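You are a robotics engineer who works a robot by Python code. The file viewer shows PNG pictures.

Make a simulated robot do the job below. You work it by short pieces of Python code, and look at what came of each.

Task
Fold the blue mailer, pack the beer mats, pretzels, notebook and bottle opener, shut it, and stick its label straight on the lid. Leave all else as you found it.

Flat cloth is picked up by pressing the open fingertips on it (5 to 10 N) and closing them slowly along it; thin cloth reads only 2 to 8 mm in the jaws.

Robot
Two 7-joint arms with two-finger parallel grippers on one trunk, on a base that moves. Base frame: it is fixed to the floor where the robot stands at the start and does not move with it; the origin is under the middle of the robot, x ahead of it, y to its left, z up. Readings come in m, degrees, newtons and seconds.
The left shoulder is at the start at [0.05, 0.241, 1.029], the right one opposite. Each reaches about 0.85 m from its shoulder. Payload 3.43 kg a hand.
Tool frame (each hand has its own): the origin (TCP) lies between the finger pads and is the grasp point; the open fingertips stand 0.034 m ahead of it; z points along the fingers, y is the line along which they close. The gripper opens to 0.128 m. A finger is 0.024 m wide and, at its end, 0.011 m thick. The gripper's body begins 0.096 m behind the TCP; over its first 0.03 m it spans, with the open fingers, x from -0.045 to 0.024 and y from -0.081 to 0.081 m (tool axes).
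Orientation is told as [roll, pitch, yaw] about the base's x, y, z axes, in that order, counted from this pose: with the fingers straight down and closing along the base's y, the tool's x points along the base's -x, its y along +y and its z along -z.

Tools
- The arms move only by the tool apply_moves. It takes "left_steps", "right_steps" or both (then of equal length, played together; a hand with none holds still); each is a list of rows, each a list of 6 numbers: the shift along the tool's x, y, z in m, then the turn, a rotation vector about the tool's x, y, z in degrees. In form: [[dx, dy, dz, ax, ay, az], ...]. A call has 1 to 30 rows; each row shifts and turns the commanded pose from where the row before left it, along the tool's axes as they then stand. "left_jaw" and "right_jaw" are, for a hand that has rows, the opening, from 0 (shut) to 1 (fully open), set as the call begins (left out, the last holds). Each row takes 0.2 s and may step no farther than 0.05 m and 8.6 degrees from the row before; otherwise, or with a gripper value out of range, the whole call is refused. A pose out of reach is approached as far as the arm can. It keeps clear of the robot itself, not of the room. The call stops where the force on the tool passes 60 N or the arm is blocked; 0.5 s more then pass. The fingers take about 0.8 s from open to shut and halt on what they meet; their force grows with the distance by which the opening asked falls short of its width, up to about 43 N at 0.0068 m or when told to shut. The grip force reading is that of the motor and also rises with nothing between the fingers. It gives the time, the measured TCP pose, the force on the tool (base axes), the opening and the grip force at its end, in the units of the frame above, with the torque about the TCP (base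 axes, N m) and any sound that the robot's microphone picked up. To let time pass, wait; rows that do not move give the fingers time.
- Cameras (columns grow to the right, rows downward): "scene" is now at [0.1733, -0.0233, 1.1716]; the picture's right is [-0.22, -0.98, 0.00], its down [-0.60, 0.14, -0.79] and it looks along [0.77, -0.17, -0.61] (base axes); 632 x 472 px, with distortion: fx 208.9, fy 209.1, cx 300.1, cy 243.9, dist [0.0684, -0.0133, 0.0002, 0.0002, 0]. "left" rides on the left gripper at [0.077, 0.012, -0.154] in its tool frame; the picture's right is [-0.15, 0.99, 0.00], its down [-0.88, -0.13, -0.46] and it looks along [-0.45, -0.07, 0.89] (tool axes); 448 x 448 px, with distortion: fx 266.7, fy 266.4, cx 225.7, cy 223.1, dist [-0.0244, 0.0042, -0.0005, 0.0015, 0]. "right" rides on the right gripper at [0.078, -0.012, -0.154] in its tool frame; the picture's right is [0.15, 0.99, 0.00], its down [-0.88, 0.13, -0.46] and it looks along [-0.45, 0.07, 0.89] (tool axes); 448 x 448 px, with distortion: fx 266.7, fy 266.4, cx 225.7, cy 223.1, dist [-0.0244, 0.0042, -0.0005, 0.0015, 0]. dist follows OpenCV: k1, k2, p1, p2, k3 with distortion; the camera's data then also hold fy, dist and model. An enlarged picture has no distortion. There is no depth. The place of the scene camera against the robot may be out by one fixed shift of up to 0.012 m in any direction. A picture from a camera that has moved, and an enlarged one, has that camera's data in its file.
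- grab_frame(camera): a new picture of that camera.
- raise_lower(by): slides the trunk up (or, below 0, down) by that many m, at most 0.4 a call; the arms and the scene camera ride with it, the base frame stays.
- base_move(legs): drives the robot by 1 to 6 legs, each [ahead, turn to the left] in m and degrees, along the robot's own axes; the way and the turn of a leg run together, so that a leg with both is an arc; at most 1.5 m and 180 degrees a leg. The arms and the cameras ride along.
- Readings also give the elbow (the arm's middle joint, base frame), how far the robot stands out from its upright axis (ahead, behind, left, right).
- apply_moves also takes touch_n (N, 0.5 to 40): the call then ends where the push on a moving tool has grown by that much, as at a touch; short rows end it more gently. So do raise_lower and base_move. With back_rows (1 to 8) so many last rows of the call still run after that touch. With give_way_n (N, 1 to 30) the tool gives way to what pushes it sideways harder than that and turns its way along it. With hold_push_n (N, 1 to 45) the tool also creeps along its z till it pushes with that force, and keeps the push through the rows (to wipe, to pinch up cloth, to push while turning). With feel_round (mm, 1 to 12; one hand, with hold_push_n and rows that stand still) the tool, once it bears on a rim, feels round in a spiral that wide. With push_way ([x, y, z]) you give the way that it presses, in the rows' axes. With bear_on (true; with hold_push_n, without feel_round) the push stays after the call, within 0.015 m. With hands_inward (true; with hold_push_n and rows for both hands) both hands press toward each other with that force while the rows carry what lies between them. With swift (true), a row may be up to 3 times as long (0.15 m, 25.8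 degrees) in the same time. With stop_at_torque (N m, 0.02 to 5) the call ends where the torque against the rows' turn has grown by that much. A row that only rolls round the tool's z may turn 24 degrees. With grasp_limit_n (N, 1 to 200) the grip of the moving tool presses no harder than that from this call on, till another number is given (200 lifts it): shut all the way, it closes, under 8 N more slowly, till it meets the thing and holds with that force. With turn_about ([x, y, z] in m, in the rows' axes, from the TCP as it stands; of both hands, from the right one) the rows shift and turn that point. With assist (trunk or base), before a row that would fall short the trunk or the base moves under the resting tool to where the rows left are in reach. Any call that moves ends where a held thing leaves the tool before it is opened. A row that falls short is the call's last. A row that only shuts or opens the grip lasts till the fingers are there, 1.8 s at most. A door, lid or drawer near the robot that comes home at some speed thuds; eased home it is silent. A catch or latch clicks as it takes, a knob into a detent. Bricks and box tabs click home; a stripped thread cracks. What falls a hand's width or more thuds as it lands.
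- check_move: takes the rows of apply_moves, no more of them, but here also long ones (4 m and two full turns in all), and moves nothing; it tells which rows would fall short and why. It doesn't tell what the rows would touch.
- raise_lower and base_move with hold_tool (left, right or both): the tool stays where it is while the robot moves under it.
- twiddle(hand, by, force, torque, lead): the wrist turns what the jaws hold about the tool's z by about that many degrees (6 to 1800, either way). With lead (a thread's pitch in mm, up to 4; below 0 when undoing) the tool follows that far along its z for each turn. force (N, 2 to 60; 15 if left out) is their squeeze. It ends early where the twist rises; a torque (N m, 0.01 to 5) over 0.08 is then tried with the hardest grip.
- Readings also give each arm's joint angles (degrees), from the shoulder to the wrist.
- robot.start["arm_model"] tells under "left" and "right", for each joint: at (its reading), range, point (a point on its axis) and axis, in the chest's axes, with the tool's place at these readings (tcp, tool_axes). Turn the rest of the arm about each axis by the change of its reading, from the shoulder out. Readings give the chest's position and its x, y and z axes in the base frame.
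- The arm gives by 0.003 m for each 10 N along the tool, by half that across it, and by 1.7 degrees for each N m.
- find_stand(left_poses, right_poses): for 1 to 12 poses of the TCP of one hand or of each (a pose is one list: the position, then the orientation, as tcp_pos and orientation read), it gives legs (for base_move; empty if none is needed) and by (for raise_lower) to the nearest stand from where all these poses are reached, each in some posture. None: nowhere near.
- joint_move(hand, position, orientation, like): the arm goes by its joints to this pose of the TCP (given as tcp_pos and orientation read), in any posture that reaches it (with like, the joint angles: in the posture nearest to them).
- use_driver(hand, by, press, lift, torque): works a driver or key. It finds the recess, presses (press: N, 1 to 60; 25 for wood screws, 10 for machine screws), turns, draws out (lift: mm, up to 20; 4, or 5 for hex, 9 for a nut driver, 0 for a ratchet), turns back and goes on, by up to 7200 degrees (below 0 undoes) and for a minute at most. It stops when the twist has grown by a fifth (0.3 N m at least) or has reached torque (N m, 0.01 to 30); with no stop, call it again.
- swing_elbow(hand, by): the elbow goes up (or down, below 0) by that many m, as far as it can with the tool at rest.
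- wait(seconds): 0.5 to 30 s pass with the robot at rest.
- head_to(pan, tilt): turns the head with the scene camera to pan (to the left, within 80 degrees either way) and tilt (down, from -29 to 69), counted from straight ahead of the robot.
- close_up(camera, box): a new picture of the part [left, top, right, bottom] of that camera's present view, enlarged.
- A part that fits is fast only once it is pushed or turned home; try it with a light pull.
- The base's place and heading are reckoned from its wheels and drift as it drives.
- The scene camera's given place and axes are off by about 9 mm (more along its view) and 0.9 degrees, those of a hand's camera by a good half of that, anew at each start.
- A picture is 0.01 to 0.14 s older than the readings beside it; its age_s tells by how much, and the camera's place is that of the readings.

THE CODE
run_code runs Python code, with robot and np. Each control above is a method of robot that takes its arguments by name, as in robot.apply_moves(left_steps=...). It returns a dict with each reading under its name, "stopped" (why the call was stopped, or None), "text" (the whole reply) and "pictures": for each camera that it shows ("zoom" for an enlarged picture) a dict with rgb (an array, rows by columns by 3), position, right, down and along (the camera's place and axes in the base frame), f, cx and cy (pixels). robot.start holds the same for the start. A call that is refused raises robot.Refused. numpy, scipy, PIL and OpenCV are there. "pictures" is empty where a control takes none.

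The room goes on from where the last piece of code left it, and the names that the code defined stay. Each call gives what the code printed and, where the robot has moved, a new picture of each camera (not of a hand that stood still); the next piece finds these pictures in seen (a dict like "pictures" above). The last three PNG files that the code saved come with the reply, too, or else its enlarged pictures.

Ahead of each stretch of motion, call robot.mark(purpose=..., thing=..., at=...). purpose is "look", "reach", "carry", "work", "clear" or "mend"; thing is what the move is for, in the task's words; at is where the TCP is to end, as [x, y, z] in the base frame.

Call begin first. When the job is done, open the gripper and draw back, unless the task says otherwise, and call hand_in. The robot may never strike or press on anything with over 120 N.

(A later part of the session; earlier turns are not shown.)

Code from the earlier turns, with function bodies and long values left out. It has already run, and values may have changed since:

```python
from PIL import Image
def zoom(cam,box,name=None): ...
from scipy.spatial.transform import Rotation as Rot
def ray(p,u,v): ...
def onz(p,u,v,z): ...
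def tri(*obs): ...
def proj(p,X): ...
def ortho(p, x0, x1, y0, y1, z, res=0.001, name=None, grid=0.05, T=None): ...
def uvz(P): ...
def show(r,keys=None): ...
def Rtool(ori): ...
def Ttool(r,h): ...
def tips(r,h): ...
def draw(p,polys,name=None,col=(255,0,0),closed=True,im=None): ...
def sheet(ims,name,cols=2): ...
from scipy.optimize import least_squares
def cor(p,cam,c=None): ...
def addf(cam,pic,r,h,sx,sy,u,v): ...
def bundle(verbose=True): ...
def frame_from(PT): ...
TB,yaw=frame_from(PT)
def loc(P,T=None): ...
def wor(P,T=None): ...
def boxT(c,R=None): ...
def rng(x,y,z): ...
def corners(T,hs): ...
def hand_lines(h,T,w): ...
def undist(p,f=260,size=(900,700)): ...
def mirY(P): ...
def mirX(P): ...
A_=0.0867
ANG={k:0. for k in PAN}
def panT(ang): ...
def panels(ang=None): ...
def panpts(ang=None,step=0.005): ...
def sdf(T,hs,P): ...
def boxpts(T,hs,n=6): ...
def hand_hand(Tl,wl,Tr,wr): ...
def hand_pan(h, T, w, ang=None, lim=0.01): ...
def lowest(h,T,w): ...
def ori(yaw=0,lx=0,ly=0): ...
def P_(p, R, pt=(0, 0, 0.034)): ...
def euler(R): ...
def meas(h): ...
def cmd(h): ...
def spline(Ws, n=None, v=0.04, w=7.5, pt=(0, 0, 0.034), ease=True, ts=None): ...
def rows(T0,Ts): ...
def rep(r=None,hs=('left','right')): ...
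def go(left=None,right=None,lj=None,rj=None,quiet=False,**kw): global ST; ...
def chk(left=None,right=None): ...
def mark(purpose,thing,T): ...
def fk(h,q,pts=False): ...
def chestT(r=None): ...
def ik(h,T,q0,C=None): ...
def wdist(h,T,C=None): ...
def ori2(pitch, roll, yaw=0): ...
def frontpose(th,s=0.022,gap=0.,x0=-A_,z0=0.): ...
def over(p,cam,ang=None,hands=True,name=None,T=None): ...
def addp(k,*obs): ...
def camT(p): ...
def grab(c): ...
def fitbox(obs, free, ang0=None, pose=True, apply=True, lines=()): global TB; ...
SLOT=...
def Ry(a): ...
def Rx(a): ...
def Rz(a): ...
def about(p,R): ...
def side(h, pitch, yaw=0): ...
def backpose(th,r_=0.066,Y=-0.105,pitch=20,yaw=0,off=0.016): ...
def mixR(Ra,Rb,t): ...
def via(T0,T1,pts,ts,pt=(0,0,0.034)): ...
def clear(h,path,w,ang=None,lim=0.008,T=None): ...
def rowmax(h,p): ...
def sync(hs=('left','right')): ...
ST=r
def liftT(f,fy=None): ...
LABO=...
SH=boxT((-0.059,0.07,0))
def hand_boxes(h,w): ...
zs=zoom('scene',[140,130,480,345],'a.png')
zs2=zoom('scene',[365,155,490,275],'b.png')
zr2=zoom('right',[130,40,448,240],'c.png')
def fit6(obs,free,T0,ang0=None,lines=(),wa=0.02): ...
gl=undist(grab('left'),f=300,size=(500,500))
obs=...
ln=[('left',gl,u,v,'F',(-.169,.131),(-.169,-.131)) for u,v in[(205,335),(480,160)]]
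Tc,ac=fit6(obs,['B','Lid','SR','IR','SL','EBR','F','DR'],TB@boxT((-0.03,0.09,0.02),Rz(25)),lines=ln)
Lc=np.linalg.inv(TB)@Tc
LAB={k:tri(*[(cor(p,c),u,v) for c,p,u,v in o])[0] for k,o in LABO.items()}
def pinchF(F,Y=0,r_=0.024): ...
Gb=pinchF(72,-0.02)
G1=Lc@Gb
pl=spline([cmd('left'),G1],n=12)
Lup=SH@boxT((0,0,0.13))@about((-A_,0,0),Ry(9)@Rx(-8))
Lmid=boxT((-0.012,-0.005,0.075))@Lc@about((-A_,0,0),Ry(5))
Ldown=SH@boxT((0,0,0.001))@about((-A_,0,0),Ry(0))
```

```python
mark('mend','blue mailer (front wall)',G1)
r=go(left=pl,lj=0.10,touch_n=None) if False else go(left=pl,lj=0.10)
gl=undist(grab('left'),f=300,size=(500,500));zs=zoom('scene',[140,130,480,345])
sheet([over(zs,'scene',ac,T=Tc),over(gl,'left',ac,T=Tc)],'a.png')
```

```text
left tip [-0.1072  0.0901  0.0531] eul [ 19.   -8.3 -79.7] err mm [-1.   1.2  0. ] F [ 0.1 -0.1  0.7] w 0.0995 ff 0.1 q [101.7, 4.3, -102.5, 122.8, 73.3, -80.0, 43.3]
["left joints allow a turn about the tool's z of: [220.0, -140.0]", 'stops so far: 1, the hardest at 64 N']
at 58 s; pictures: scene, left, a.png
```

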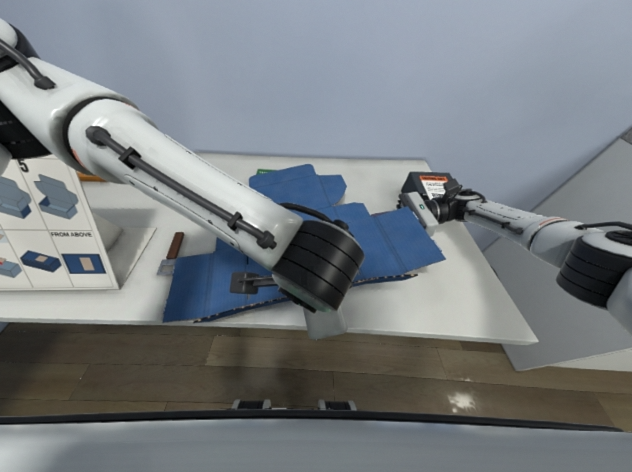

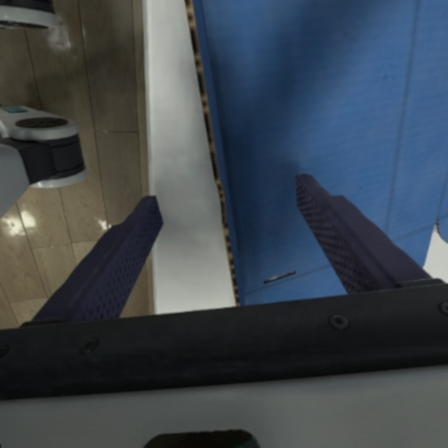

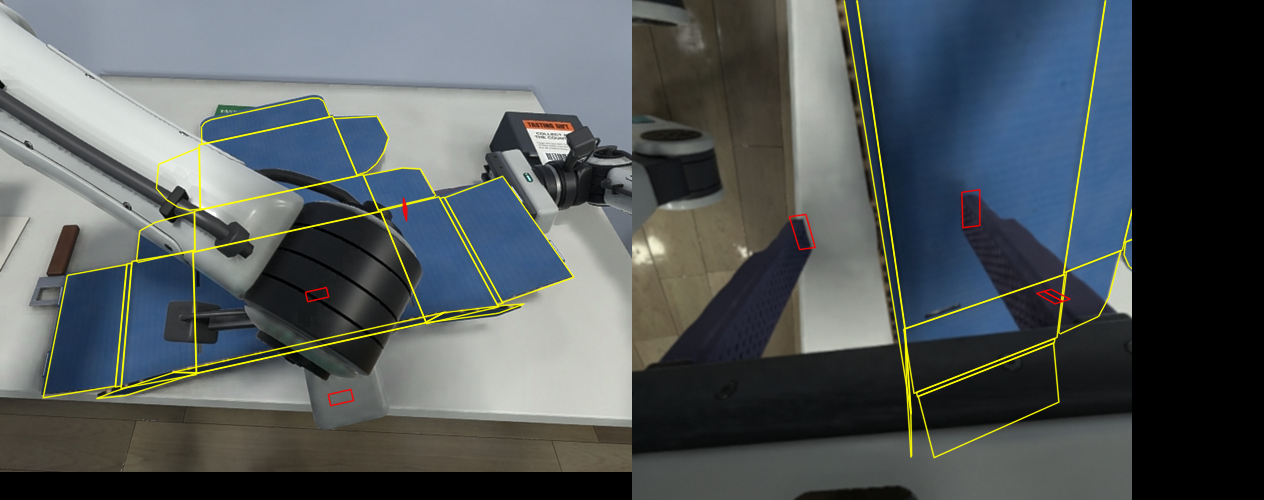

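```python
Gb=np.linalg.inv(Lc)@cmd('left')
Lm1=boxT((-0.008,0,0.04))@Lc
Lm2=boxT((-0.05,0.11,0.115))@about((-A_,0,0),Rz(2)@Ry(7)@Rx(-8))
Lup=SH@boxT((0,0,0.10))@about((-A_,0,0),Ry(4)@Rx(-6))
Ldown=SH@boxT((0,0,0.0015))@about((-A_,0,0),Ry(0))
W1=[cmd('left'),Lm1@Gb,Lm2@Gb,Lup@Gb]
pl=spline(W1,n=16)
U0=SH@P_((A_+0.072,-0.103,0.027),side('right',10))
pr=[cmd('right')]*6+spline([cmd('right'),U0],n=10)
for i,(T,Tr) in enumerate(zip(pl,pr)):
    Lb=T@np.linalg.inv(Gb)@about((-A_,0,0),Ry(min(10,i*2)))
    print(i,hand_pan('right',np.linalg.inv(Lb)@Tr,0,{'F':72,'SR':-2},0.02),wor((0.41,0.1,0),Lb).round(3))
print(chk(pl,pr))
```

```text
0 {'EBR': (0.0044, 'tip+'), 'SR': (-0.0002, 'fin-'), 'MR': (-0.0008, 'fin-'), 'IR': (-0.0085, 'body')} [0.37  0.295 0.028]
1 {'EBR': (0.0071, 'tip-'), 'SR': (0.003, 'fin-'), 'MR': (0.0024, 'fin-'), 'IR': (-0.0096, 'body')} [0.369 0.292 0.02 ]
2 {'EBR': (0.0107, 'fin+'), 'SR': (0.0074, 'fin-'), 'MR': (0.0068, 'fin-'), 'IR': (-0.0109, 'body')} [0.367 0.29  0.013]
3 {'EBR': (0.0135, 'fin+'), 'SR': (0.0109, 'fin-'), 'MR': (0.0104, 'fin-'), 'IR': (-0.0079, 'body')} [0.364 0.287 0.006]
4 {'EBR': (0.0133, 'fin+'), 'SR': (0.012, 'fin-'), 'MR': (0.0116, 'fin-'), 'IR': (-0.007, 'body')} [ 0.36   0.281 -0.006]
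5 {'EBR': (0.0086, 'fin+'), 'SR': (0.011, 'fin-'), 'MR': (0.0118, 'fin-'), 'IR': (-0.0085, 'body')} [ 0.356  0.267 -0.024]
6 {'EBR': (0.0118, 'fin+'), 'IR': (-0.0024, 'body')} [ 0.352  0.256 -0.025]
7 {'EBR': (0.0147, 'fin+'), 'IR': (0.0042, 'body')} [ 0.347  0.245 -0.027]
8 {'EBR': (0.0165, 'fin+'), 'IR': (0.0097, 'body')} [ 0.342  0.234 -0.03 ]
9 {'DR': (0.0199, 'tip+'), 'EBR': (0.0162, 'fin+'), 'IR': (0.0126, 'house')} [ 0.337  0.223 -0.036]
10 {'B': (0.0178, 'tip+'), 'DR': (0.0146, 'tip+'), 'EBR': (0.0144, 'fin+'), 'IR': (0.0143, 'house')} [ 0.333  0.213 -0.042]
11 {'B': (0.0178, 'tip+'), 'DR': (0.0155, 'tip+'), 'EBR': (0.0159, 'fin+'), 'IR': (0.0163, 'house')} [ 0.334  0.206 -0.036]
12 {'B': (0.0171, 'tip+'), 'Lid': (0.0159, 'tip+'), 'DR': (0.0144, 'tip+'), 'EBR': (0.0151, 'fin+'), 'IR': (0.0168, 'house')} [ 0.334  0.195 -0.032]
13 {'B': (0.0144, 'tip+'), 'Lid': (0.0129, 'tip+'), 'DR': (0.0095, 'fin+'), 'EBR': (0.0121, 'fin-'), 'IR': (0.0167, 'house')} [ 0.334  0.181 -0.03 ]
14 {'B': (0.0103, 'tip+'), 'Lid': (0.0087, 'tip+'), 'DR': (0.0052, 'fin+'), 'EBR': (0.0077, 'fin-'), 'SR': (0.0187, 'body'), 'MR': (0.0173, 'body'), 'IR': (0.0162, 'house')} [ 0.335  0.168 -0.03 ]
15 {'B': (0.0074, 'tip+'), 'Lid': (0.0058, 'tip+'), 'DR': (0.0022, 'fin+'), 'EBR': (0.0046, 'fin-'), 'SR': (0.0141, 'body'), 'MR': (0.0151, 'body'), 'IR': (0.0159, 'body')} [ 0.336  0.16  -0.03 ]
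every row is in reach
at 58 s; pictures: scene
```

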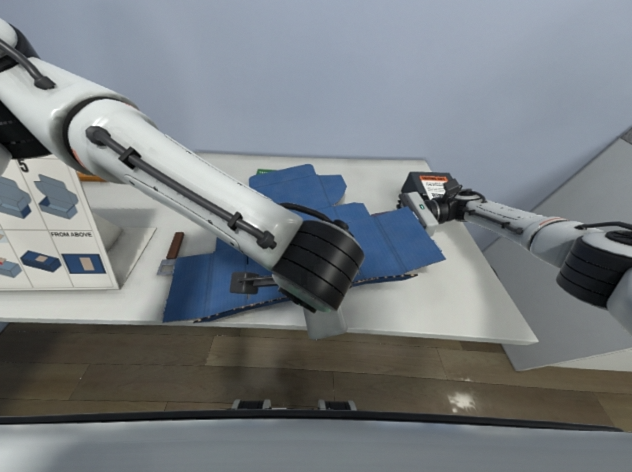

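```python
Lm1=boxT((-0.008,0,0.058))@Lc
Lm2=boxT((-0.05,0.11,0.125))@about((-A_,0,0),Rz(2)@Ry(4)@Rx(-8))
Lup=SH@boxT((0,0,0.10))@about((-A_,0,0),Ry(3)@Rx(-6))
pl=spline([cmd('left'),Lm1@Gb,Lm2@Gb,Lup@Gb],n=16)
mark('mend','blue mailer',Lup@Gb)
r=go(left=[cmd('left')],lj=0.0)
r=go(pl,pr)
zs=zoom('scene',[300,150,540,330],'a.png')
```

```text
left tip [-0.107   0.0897  0.0533] eul [ 19.2  -8.5 -79.8] err mm [-0.9  0.9  0.2] F [ 0.3  0.1 -0.8] w 0.0026 ff 43.0 q [101.7, 4.2, -102.5, 122.7, 73.3, -80.1, 43.2]
['left_mean force: [-0.19, 0.0, 0.11]', 'right_mean force: [-0.14, -0.17, -0.7]', "left joints allow a turn about the tool's z of: [220.0, -140.0]", 'stops so far: 1, the hardest at 64 N']
left tip [-0.1523  0.0536  0.1266] eul [ 15.2  -6.8 -89.8] err mm [0.4 1.6 1.3] F [ 0.2  0.6 -1.7] w 0.0026 ff 43.2 q [107.6, 0.4, -89.9, 120.1, 88.8, -83.4, 32.1]
right tip [ 0.1002 -0.0309  0.0274] eul [  3.   80.  -87.1] err mm [0.5 2.1 0.4] F [-0.2 -0.1  0.3] w 0.0 ff 33.2 q [64.4, 37.9, -95.3, 39.5, -4.5, 83.8, -118.9]
["left joints allow a turn about the tool's z of: [200.0, -60.0]", "right joints allow a turn about the tool's z of: [300.0, -60.0]", 'stops so far: 1, the hardest at 64 N']
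at 63 s; pictures: scene, right, left, a.png
```

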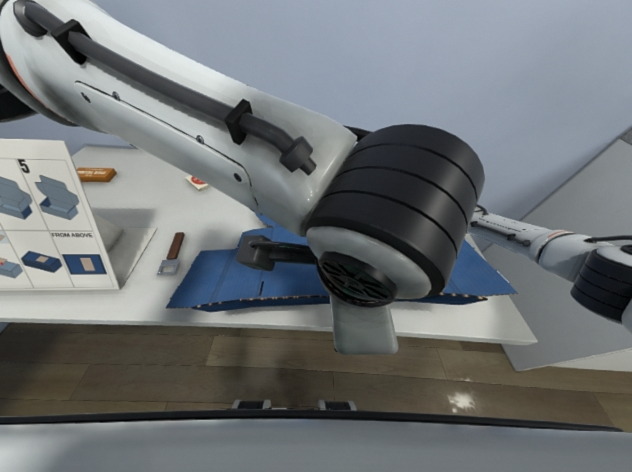

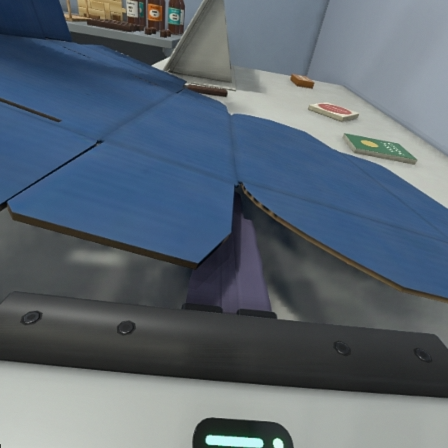

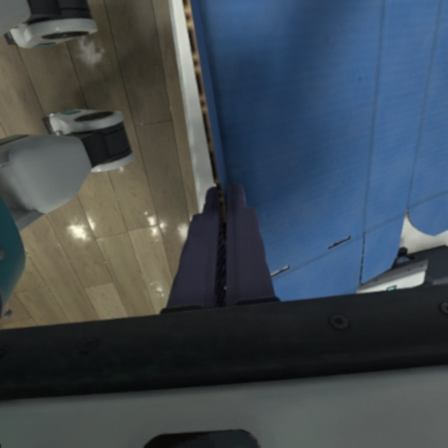

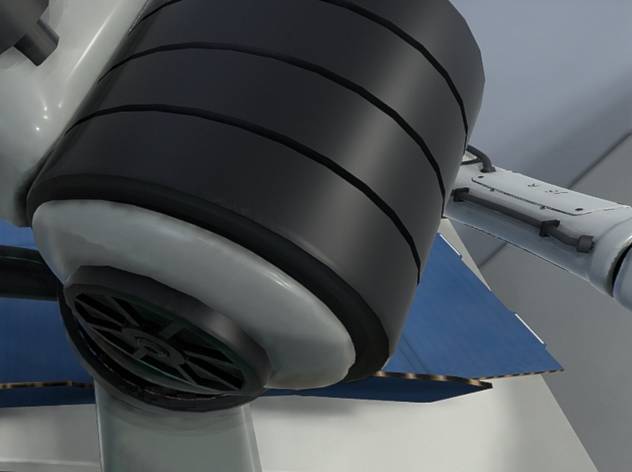

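```python
Ldown=SH@boxT((0,0,0.006))@about((-A_,0,0),Ry(-1)@Rx(-2))
mark('mend','blue mailer',Ldown@Gb)
print(chk(left=[Ldown@Gb]))
r=go(left=spline([cmd('left'),Ldown@Gb],n=8))
gr=grab('right');Image.fromarray(gr['rgb']).save('a.png')
```

```text
every row is in reach
left tip [-0.1549  0.0499  0.031 ] eul [ 18.6  -2.6 -89.9] err mm [-0.1 -0.6  1.7] F [-0.6  0.6  1.3] w 0.0026 ff 43.7 q [101.6, -9.2, -104.6, 117.7, 76.0, -79.8, 40.1]
["left joints allow a turn about the tool's z of: [210.0, -60.0]", 'stops so far: 1, the hardest at 64 N']
at 65 s; pictures: scene, left, a.png
```

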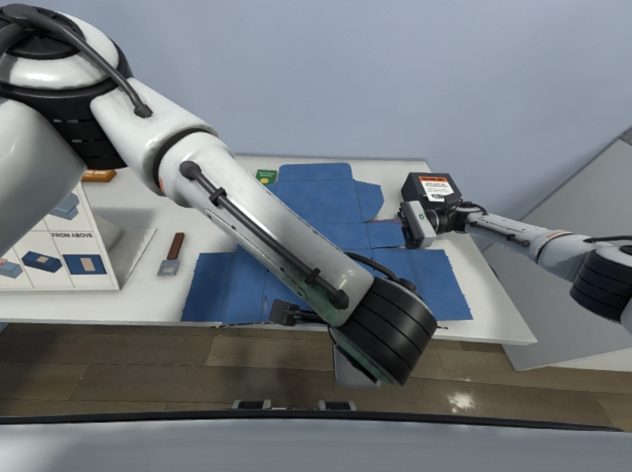

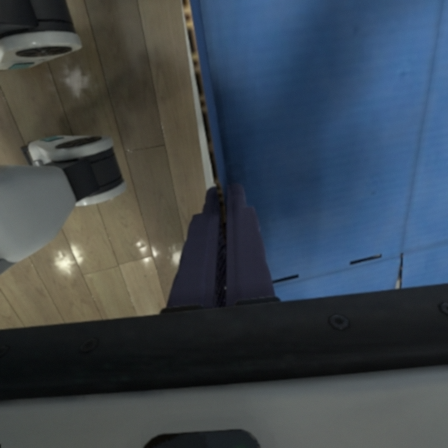

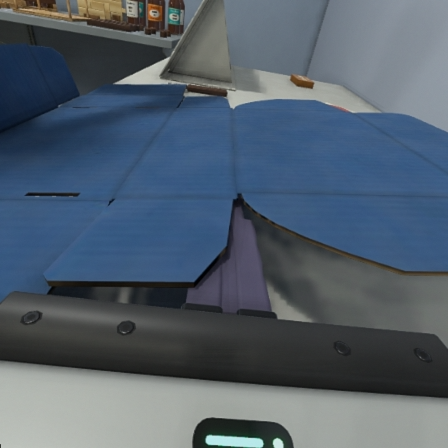

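```python
mark('clear','blue mailer (front wall)',cmd('left'))
r=go(left=[cmd('left')],lj=0.08)
gl=undist(grab('left'),f=300,size=(500,500));gr=undist(grab('right'),f=300,size=(500,500))
Tm=TB@SH@about((-A_,0,0),Ry(-11))
sheet([over(gl,'left',{'F':72},T=Tm),over(gr,'right',{'F':72},T=Tm)],'a.png')
```

```text
left tip [-0.1557  0.0508  0.0299] eul [ 19.3  -2.6 -89.9] err mm [-1.3  0.3  0.5] F [ 0.5 -0.2  0.3] w 0.0805 ff 0.1 q [101.7, -9.5, -104.7, 117.9, 75.5, -80.0, 40.8]
['left_mean force: [-0.02, 0.15, -0.07]', 'right_mean force: [0.18, -0.03, -0.81]', "left joints allow a turn about the tool's z of: [210.0, -60.0]", 'stops so far: 1, the hardest at 64 N']
at 66 s; pictures: scene, left, a.png
```

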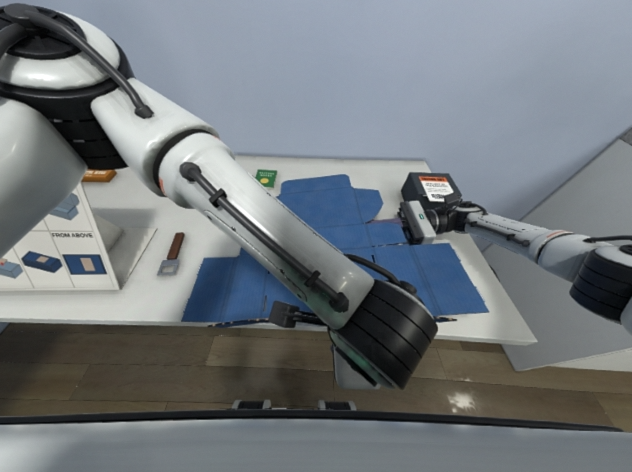

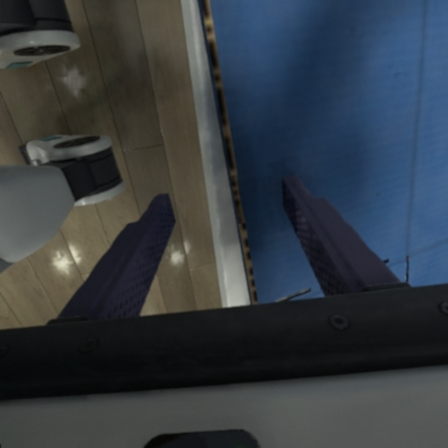

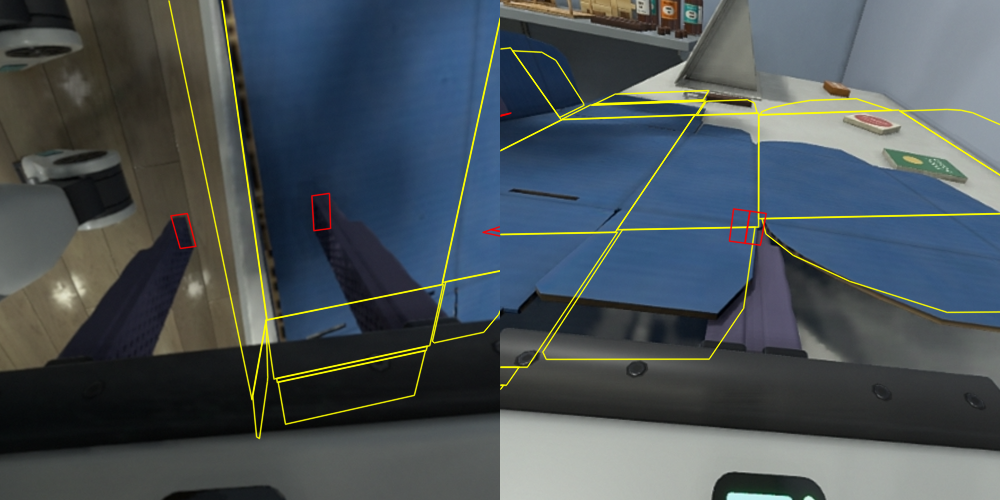

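```python
zs=zoom('scene',[170,150,500,345],'a.png');Image.fromarray(np.hstack([gl['rgb'],gr['rgb']])).save('b.png')
```

```text
at 66 s; pictures: a.png, b.png
```

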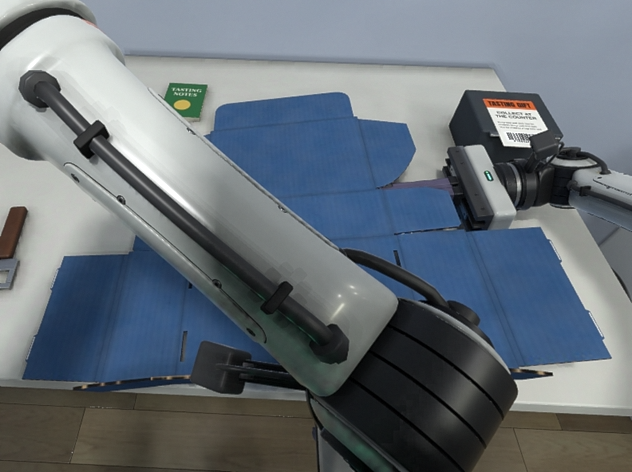

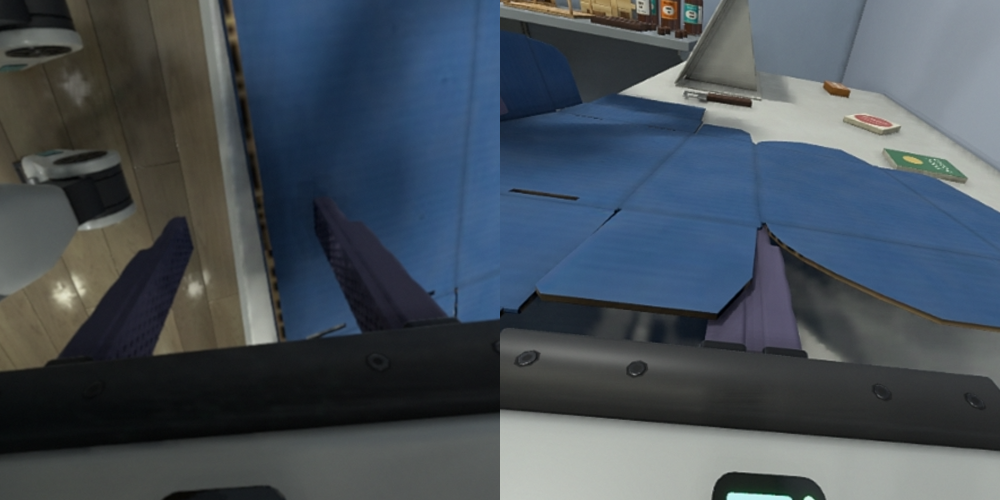

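```python
obs=[('scene',zs,u,v,k,xy) for u,v,k,xy in [(23,378,'IL',(-.082,.302)),(64,256,'IL',(.082,.302)),(184,362,'base',SLOT['FLn']),(185,331,'base',SLOT['FLf']),(540,227,'IR',(.082,-.302)),(611,358,'IR',(-.082,-.302)),(405,123,'DR',(.305,-.194)),(415,150,'DR',(.241,-.194)),(357,117,'Lid',(.337,-.122)),(378,187,'Lid',(.168,-.124)),(213,131,'Lid',(.337,.122)),(397,250,'base',SLOT['BRf'])]]
obs+=[('right',gr,u,v,k,xy) for u,v,k,xy in [(12,190,'base',SLOT['BRn']),(78,198,'base',SLOT['BRf']),(221,313,'EBR',(.151,-.214)),(263,225,'Lid',(.168,-.124)),(119,210,'base',(.0885,-.132)),(445,319,'DR',(.241,-.194))]]
ln=[('left',gl,u,v,'F',(-.169,.131),(-.169,-.131)) for u,v in[(232,10),(275,280)]]
Tc,ac=fit6(obs,['B','Lid','SR','SL','EBR','F','DR'],TB@SH,{'F':72},lines=ln)
sheet([over(zs,'scene',ac,T=Tc),over(gl,'left',ac,T=Tc),over(gr,'right',ac,T=Tc)],'a.png')
Lc=np.linalg.inv(TB)@Tc
for k,P in panels(ac).items():print(k,wor(P,Lc)[:,2].min().round(3),wor(P,Lc)[:,2].max().round(3),end='; ')
print();print(wor([(-.025,-.06,0),(-.025,.04,0),(-A_,0,0)],Lc),wor(panels(ac)['F'],Lc))
print(hand_pan('left',np.linalg.inv(Lc)@meas('left'),0.08,ac,0.03),hand_pan('right',np.linalg.inv(Lc)@meas('right'),0,ac,0.03))
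```

```text
pos [-0.0615  0.0709  0.0277] rpy [-7.8 -0.4  0.3] {'B': -0.2, 'Lid': -2.5, 'SR': -0.4, 'SL': 4.3, 'EBR': 4.6, 'F': 74.2, 'DR': 1.4} res [-0.4  2.9  0.6 -0.7 -0.1 -1.7  2.4 -0.6 -0.2 -0.   0.8  1.2  2.3  0.1  2.5 -2.2 -0.4 -0.3 -0.5  1.1 -2.7  0.7 -1.2 -1.   0.5  0.3 -0.1  0.9  0.7
  0.1 -0.9 -1.4  0.8 -0.7 -2.3  0.6  0.4 -0.4]
base 0.009 0.046; F 0.009 0.123; B 0.01 0.046; Lid 0.005 0.045; T 0.004 0.038; DL -0.003 0.012; EBL -0.001 0.011; EFL -0.0 0.085; SL 0.004 0.01; ML 0.003 0.005; IL -0.001 0.005; DR 0.039 0.054; EBR 0.046 0.064; EFR 0.048 0.123; SR 0.045 0.057; MR 0.056 0.058; IR 0.057 0.068; 
[[-0.0863  0.0113  0.0357]
 [-0.0867  0.1104  0.0221]
 [-0.1482  0.0704  0.0272]] [[-0.1488  0.2002  0.0093]
 [-0.1718  0.2109  0.0876]
 [-0.1707 -0.0487  0.1233]
 [-0.1477 -0.0593  0.045 ]]
{'base': (0.0119, 'tip+'), 'F': (0.0279, 'fin+')} {'B': (0.0018, 'tip+'), 'Lid': (0.002, 'tip+'), 'DR': (0.0014, 'fin+'), 'EBR': (0.0018, 'tip+'), 'SR': (0.0162, 'body'), 'MR': (0.0138, 'body'), 'IR': (0.013, 'body')}
at 66 s; pictures: a.png
```

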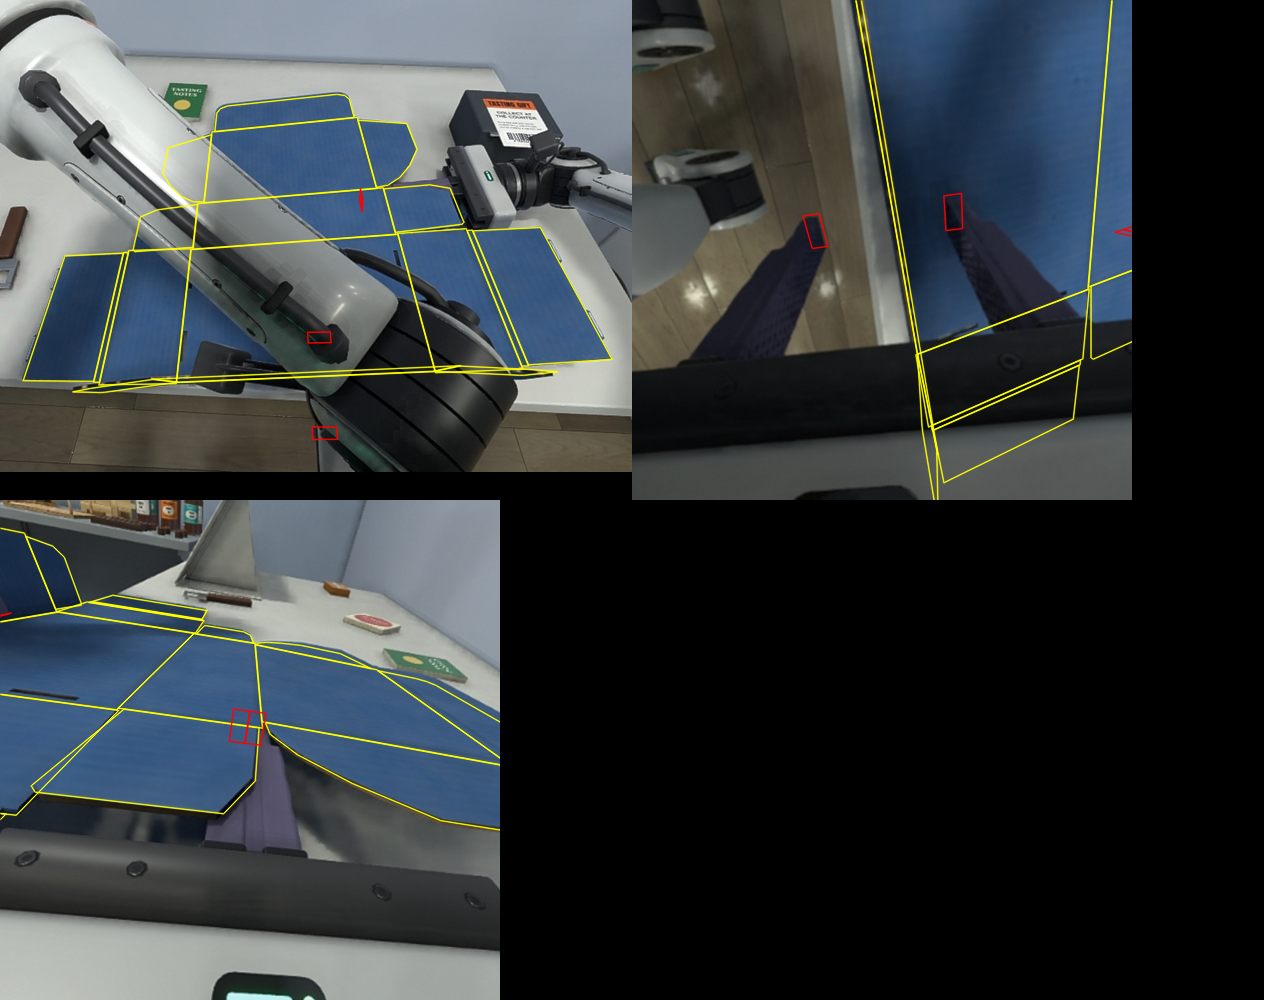

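```python
sync(['left'])
SH=boxT((-0.061,0.071,0))
holdL=P_((-0.02,-0.01,0),ori(0,-28,0),(0.012,0,0.034))
H0=SH@boxT((0,0,0.042))@holdL
Wl=via(cmd('left'),H0,[(-0.172,0.054,0.10),(-0.168,0.056,0.155),(-0.125,0.06,0.158),(-0.088,0.061,0.11)],[0.0,0.1,0.5,0.88])
pl=spline(Wl,n=22)
print(rowmax('left',pl),[ (i,hand_pan('left',np.linalg.inv(Lc)@T,0.085,ac,0.025)) for i,T in enumerate(pl) if hand_pan('left',np.linalg.inv(Lc)@T,0.085,ac,0.025)],chk(left=pl+[SH@holdL]))
```

```text
(np.float64(0.031), np.float64(5.1)) [(0, {'base': (0.0247, 'tip+')}), (20, {'base': (0.0194, 'tip-')}), (21, {'base': (0.0061, 'tip-')})] every row is in reach
at 66 s; pictures: scene
```

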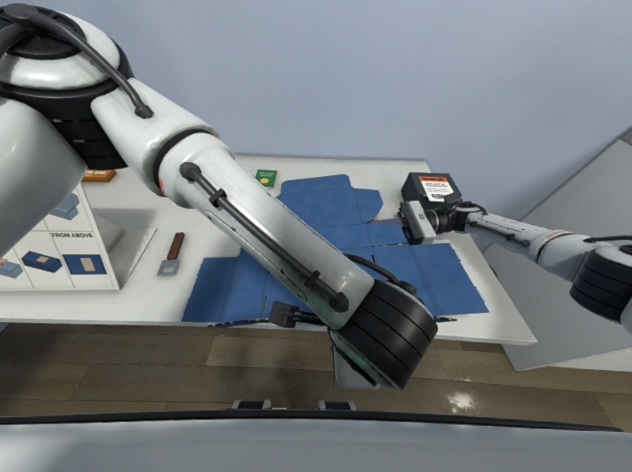

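```python
mark('reach','blue mailer (hold the base)',SH@holdL)
r=go(left=pl,lj=0.085)
gl=undist(grab('left'),f=300,size=(500,500));gr=undist(grab('right'),f=300,size=(500,500))
sheet([over(gl,'left',ac,T=Tc),over(gr,'right',ac,T=Tc)],'a.png')
```

```text
left tip [-0.0671  0.0582  0.0464] eul [  0.5 -27.7  -0.6] err mm [ 3.5 -3.  -1.2] F [-0.2 -0.3 -0.1] w 0.0852 ff 0.0 q [101.6, -5.7, -105.8, 111.7, 69.9, -83.5, 120.5]
["left joints allow a turn about the tool's z of: [270.0, -70.0]", 'stops so far: 1, the hardest at 64 N']
at 71 s; pictures: scene, left, a.png
```

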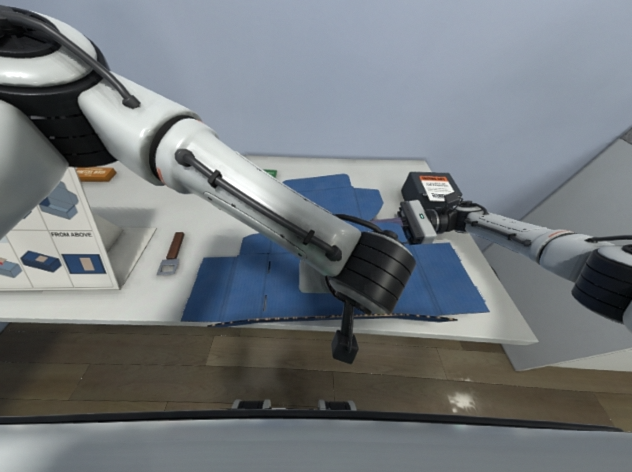

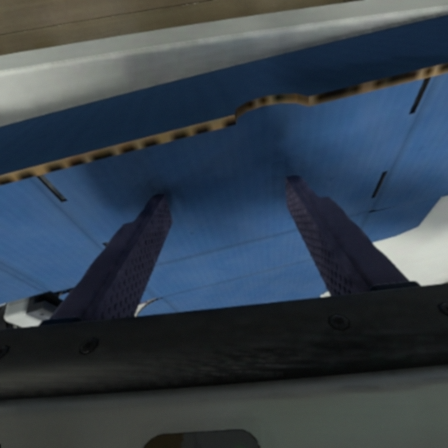

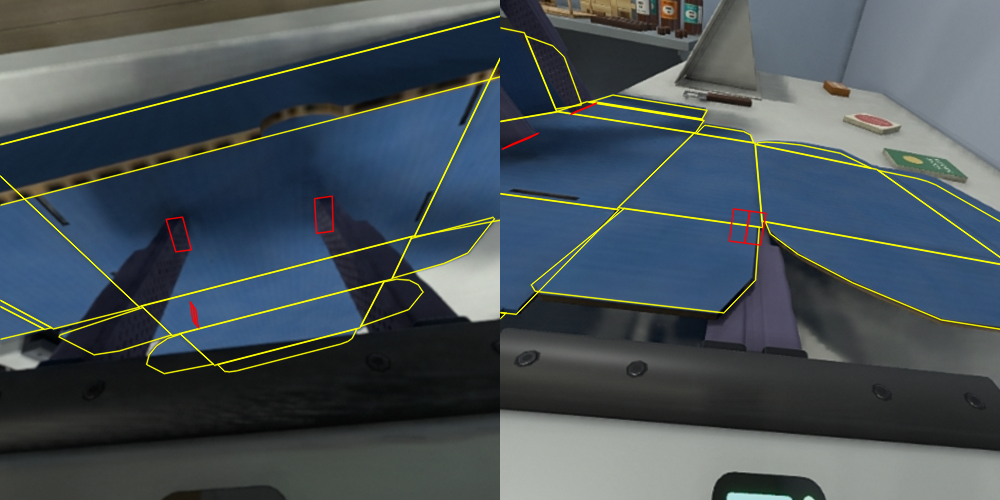

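```python
def pushway(h,d=(0,0,-1)): return [float(x) for x in cmd(h)[:3,:3].T@np.array(d,float)]
n=12
H1=SH@boxT((0,0,0.004))@holdL
pl=spline([cmd('left'),H1],n=n)
pr=[cmd('right')]*7+spline([cmd('right'),boxT((-0.008,0,0.002))@cmd('right')],n=5)
mark('work','blue mailer (hold the base)',SH@holdL)
r=go(pl,pr)
r=go([cmd('left')]*5,hold_push_n=28,bear_on=True,push_way=pushway('left'));rep(hs=['right'])
gl=undist(grab('left'),f=300,size=(500,500));gr=undist(grab('right'),f=300,size=(500,500));zs=zoom('scene',[170,150,500,345])
Tm=TB@SH;am={'B':40,'F':74}
sheet([over(zs,'scene',am,T=Tm),over(gl,'left',am,T=Tm),over(gr,'right',am,T=Tm)],'a.png')
```

```text
left tip [-0.0697  0.0601  0.0158] eul [  0.2 -28.   -0.5] err mm [ 0.7 -0.9  6.1] F [-1.4  1.6 16.9] w 0.0851 ff 0.0 q [98.2, -6.8, -109.5, 111.3, 65.2, -82.3, 123.0]
right tip [ 0.0943 -0.0329  0.0275] eul [  3.4  79.9 -87.1] err mm [ 2.2  0.1 -1.4] F [ 3.1 -2.3 -5.4] w 0.0 ff 33.4 q [64.5, 40.3, -95.3, 43.6, -4.8, 81.8, -118.8]
["left joints allow a turn about the tool's z of: [150.0, -80.0]", "right joints allow a turn about the tool's z of: [300.0, -60.0]", 'stops so far: 1, the hardest at 64 N']
left tip [-0.0695  0.0603  0.012 ] eul [  0.2 -28.7  -0.4] err mm [0. 0. 0.] F [-0.4  2.6 25.3] w 0.0851 ff 0.1 q [97.7, -7.1, -110.1, 111.2, 64.2, -82.3, 123.5]
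['left_mean force: [-1.74, 2.0, 22.22]', 'left_still pressing with: 28', 'right_mean force: [1.6, -1.28, -7.26]', "left joints allow a turn about the tool's z of: [140.0, -80.0]", 'stops so far: 1, the hardest at 64 N']
right tip [ 0.0922 -0.033   0.0279] eul [  4.2  80.  -85.9] err mm [ 0.4 -0.  -1.1] F [-1.4 -1.8 -8.8] w 0.0 ff 33.0 q [64.4, 40.4, -95.2, 44.0, -4.8, 81.9, -119.0]
['left_mean force: [-1.74, 2.0, 22.22]', 'left_still pressing with: 28', 'right_mean force: [1.6, -1.28, -7.26]', "left joints allow a turn about the tool's z of: [140.0, -80.0]", 'stops so far: 1, the hardest at 64 N']
at 75 s; pictures: scene, right, left, a.png
```

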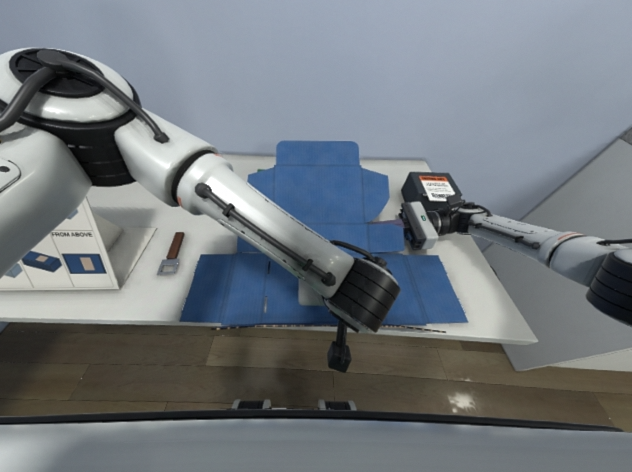

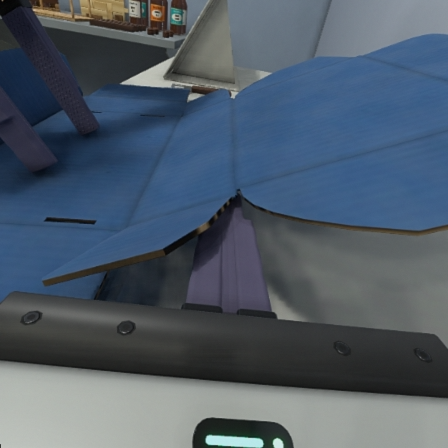

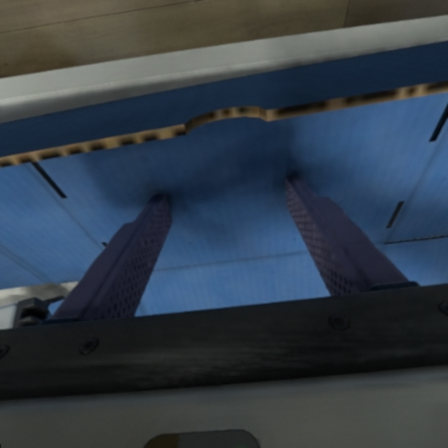

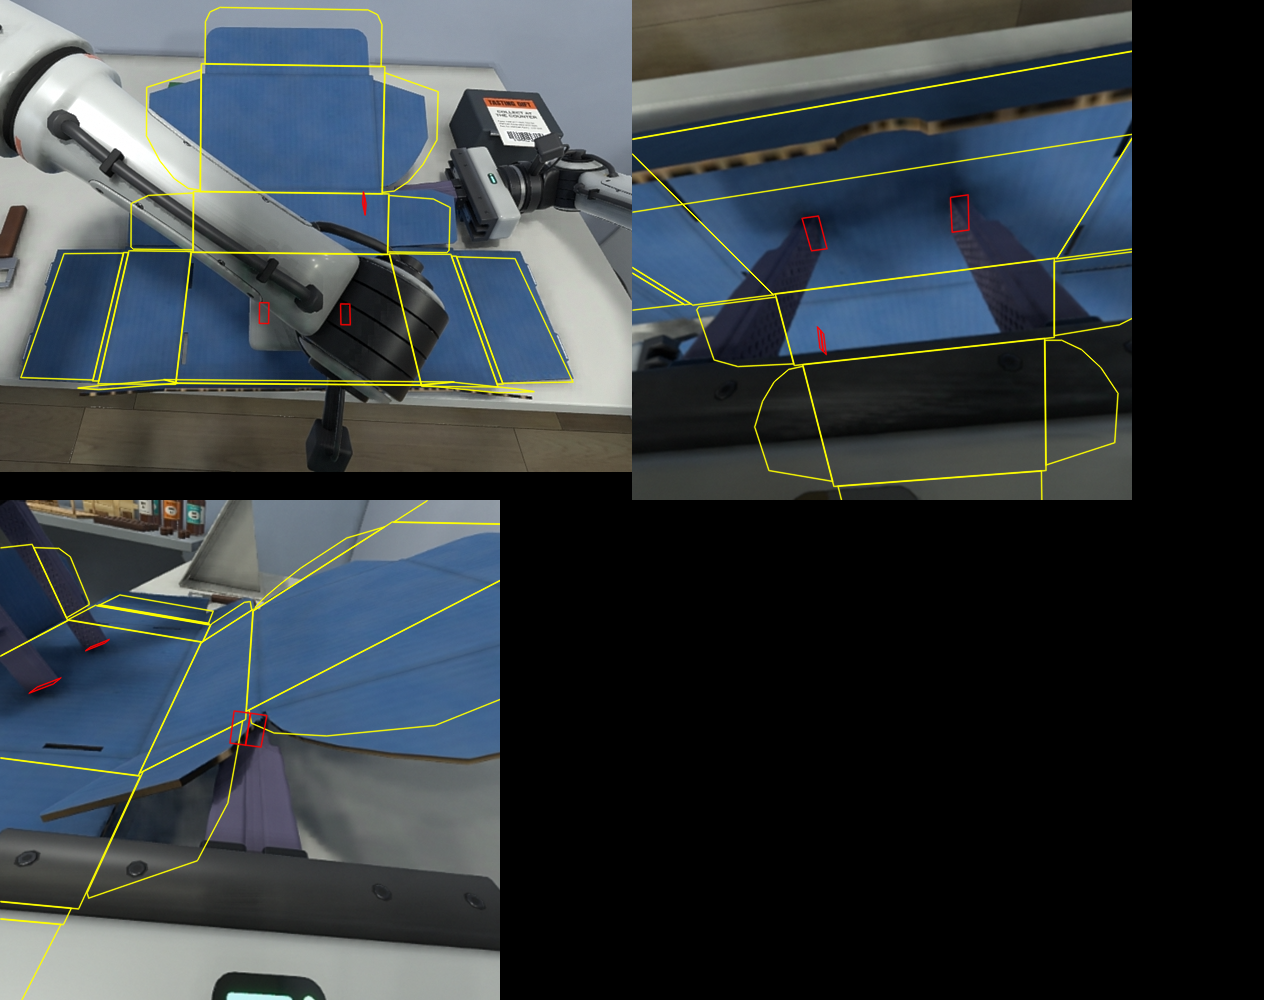

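```python
Image.fromarray(zs['rgb']).save('a.png');zr=zoom('right',[0,110,300,310],'b.png')
```

```text
at 75 s; pictures: a.png, b.png
```

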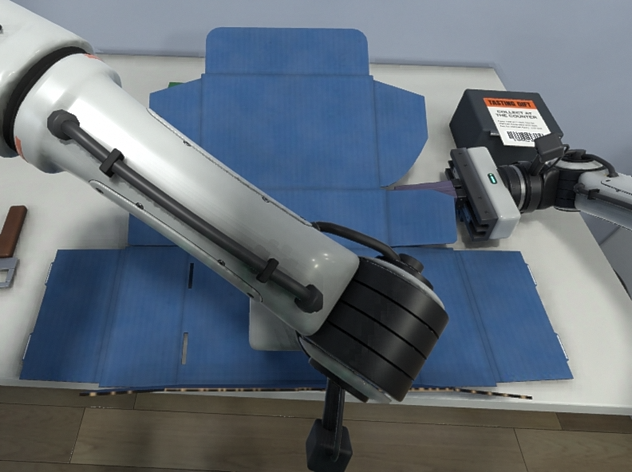

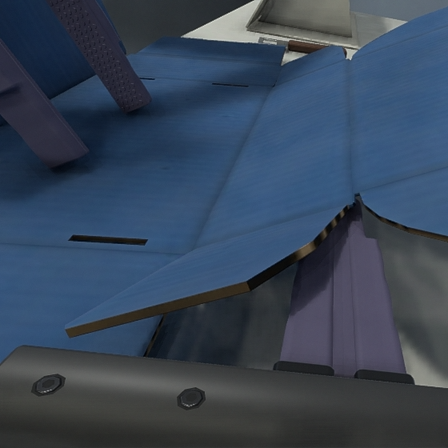

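```python
obs=[('scene',zs,u,v,k,xy) for u,v,k,xy in [(20,378,'IL',(-.082,.302)),(57,250,'IL',(.082,.302)),(184,364,'base',SLOT['FLn']),(186,333,'base',SLOT['FLf']),(189,288,'base',SLOT['BLn']),(520,251,'IR',(.082,-.302)),(573,378,'IR',(-.082,-.302)),(426,95,'DR',(.305,-.194)),(428,137,'DR',(.241,-.194)),(372,76,'Lid',(.337,-.122)),(384,187,'Lid',(.168,-.124)),(201,73,'Lid',(.337,.122)),(456,198,'EBR',(.151,-.214)),(456,241,'EBR',(.093,-.214))]]
obs+=[('right',zr,u,v,k,xy) for u,v,k,xy in [(70,237,'base',SLOT['BRn']),(147,241,'base',SLOT['BRf']),(247,282,'EBR',(.151,-.214)),(66,328,'EBR',(.093,-.214)),(357,194,'Lid',(.168,-.124)),(212,85,'base',SLOT['BLn']),(248,86,'base',SLOT['BLf'])]]
ln=[('left',gl,u,v,'F',(-.169,.131),(-.169,-.131)) for u,v in[(40,178),(470,100)]]
Tc,ac=fit6(obs,['B','Lid','EBR','F','DR'],TB@SH,{'F':74,'B':30},lines=ln)
sheet([over(zs,'scene',ac,T=Tc),over(zr,'right',ac,T=Tc)],'a.png')
Lc=np.linalg.inv(TB)@Tc
print(wor(panels(ac)['base'],Lc),hand_pan('right',np.linalg.inv(Lc)@meas('right'),0,ac,0.03))
```

```text
pos [-0.0625  0.0708  0.0077] rpy [ 0.1 -4.5  0.7] {'B': 24.9, 'Lid': -3.0, 'EBR': 22.5, 'F': 73.3, 'DR': 2.2} res [-1.   4.1  1.2  0.2 -0.1 -0.6  0.5 -0.4  1.5 -0.4 -2.2  0.1 -0.2  1.4 -2.3 -0.2  0.9  0.   0.2 -1.4 -4.   1.2  1.1  0.7 -1.  -4.5  3.9 -1.3  1.7
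 -0.3 -0.5  0.2  0.2 -0.2 -1.7  1.9 -2.3 -1.   0.9 -1.5 -0.1  0.7  0.3 -0.3]
[[ 0.0223  0.2054  0.0147]
 [ 0.0256 -0.0616  0.0143]
 [-0.1473 -0.0637  0.0006]
 [-0.1505  0.2033  0.0011]] {'B': (0.0011, 'tip-'), 'Lid': (0.0111, 'tip+'), 'DR': (0.0105, 'tip+'), 'EBR': (0.001, 'tip-'), 'SR': (0.0218, 'body'), 'MR': (0.0158, 'body'), 'IR': (0.0045, 'body')}
at 75 s; pictures: a.png
```

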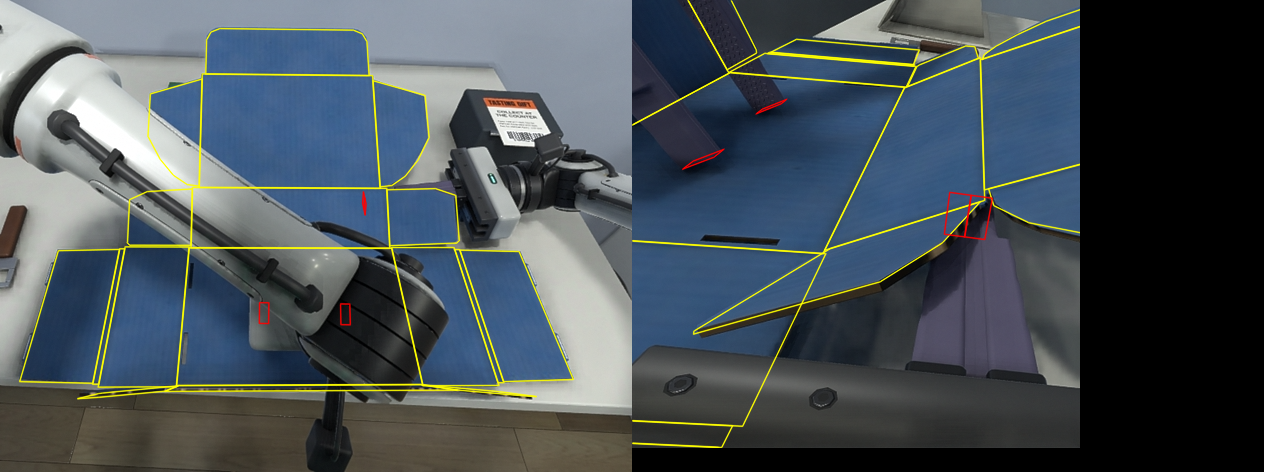

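```python
TB=TB@boxT((-0.0625,0.0708,0),Rz(0.7));ANG.update(F=74,B=35,EBR=20,Lid=-3)
mark('work','blue mailer (hold the base)',cmd('left'))
r=go([cmd('left')]*6,hold_push_n=44,bear_on=True,push_way=pushway('left'));rep(hs=['right'])
gr=undist(grab('right'),f=300,size=(500,500));zs=zoom('scene',[170,130,500,345])
sheet([over(zs,'scene'),over(gr,'right')],'a.png')
```

```text
left tip [-0.0062 -0.0112  0.0062] eul [  0.  -29.5  -0.9] err mm [0. 0. 0.] F [-1.1  7.5 45.6] w 0.0851 ff 0.1 q [96.7, -7.5, -111.0, 110.8, 62.7, -82.5, 124.4]
['left_mean force: [-2.57, 5.59, 36.8]', 'left_still pressing with: 44', 'right_mean force: [1.12, -1.78, -6.57]', "left joints allow a turn about the tool's z of: [120.0, -80.0]", 'stops so far: 1, the hardest at 64 N']
right tip [ 0.1534 -0.1039  0.0302] eul [  4.6  80.1 -86.4] err mm [0.3 1.8 1.1] F [ 1.2 -3.2 -6. ] w 0.0 ff 33.8 q [64.6, 40.3, -95.2, 43.7, -4.7, 82.0, -118.8]
['left_mean force: [-2.57, 5.59, 36.8]', 'left_still pressing with: 44', 'right_mean force: [1.12, -1.78, -6.57]', "left joints allow a turn about the tool's z of: [120.0, -80.0]", 'stops so far: 1, the hardest at 64 N']
at 76 s; pictures: scene, left, a.png
```

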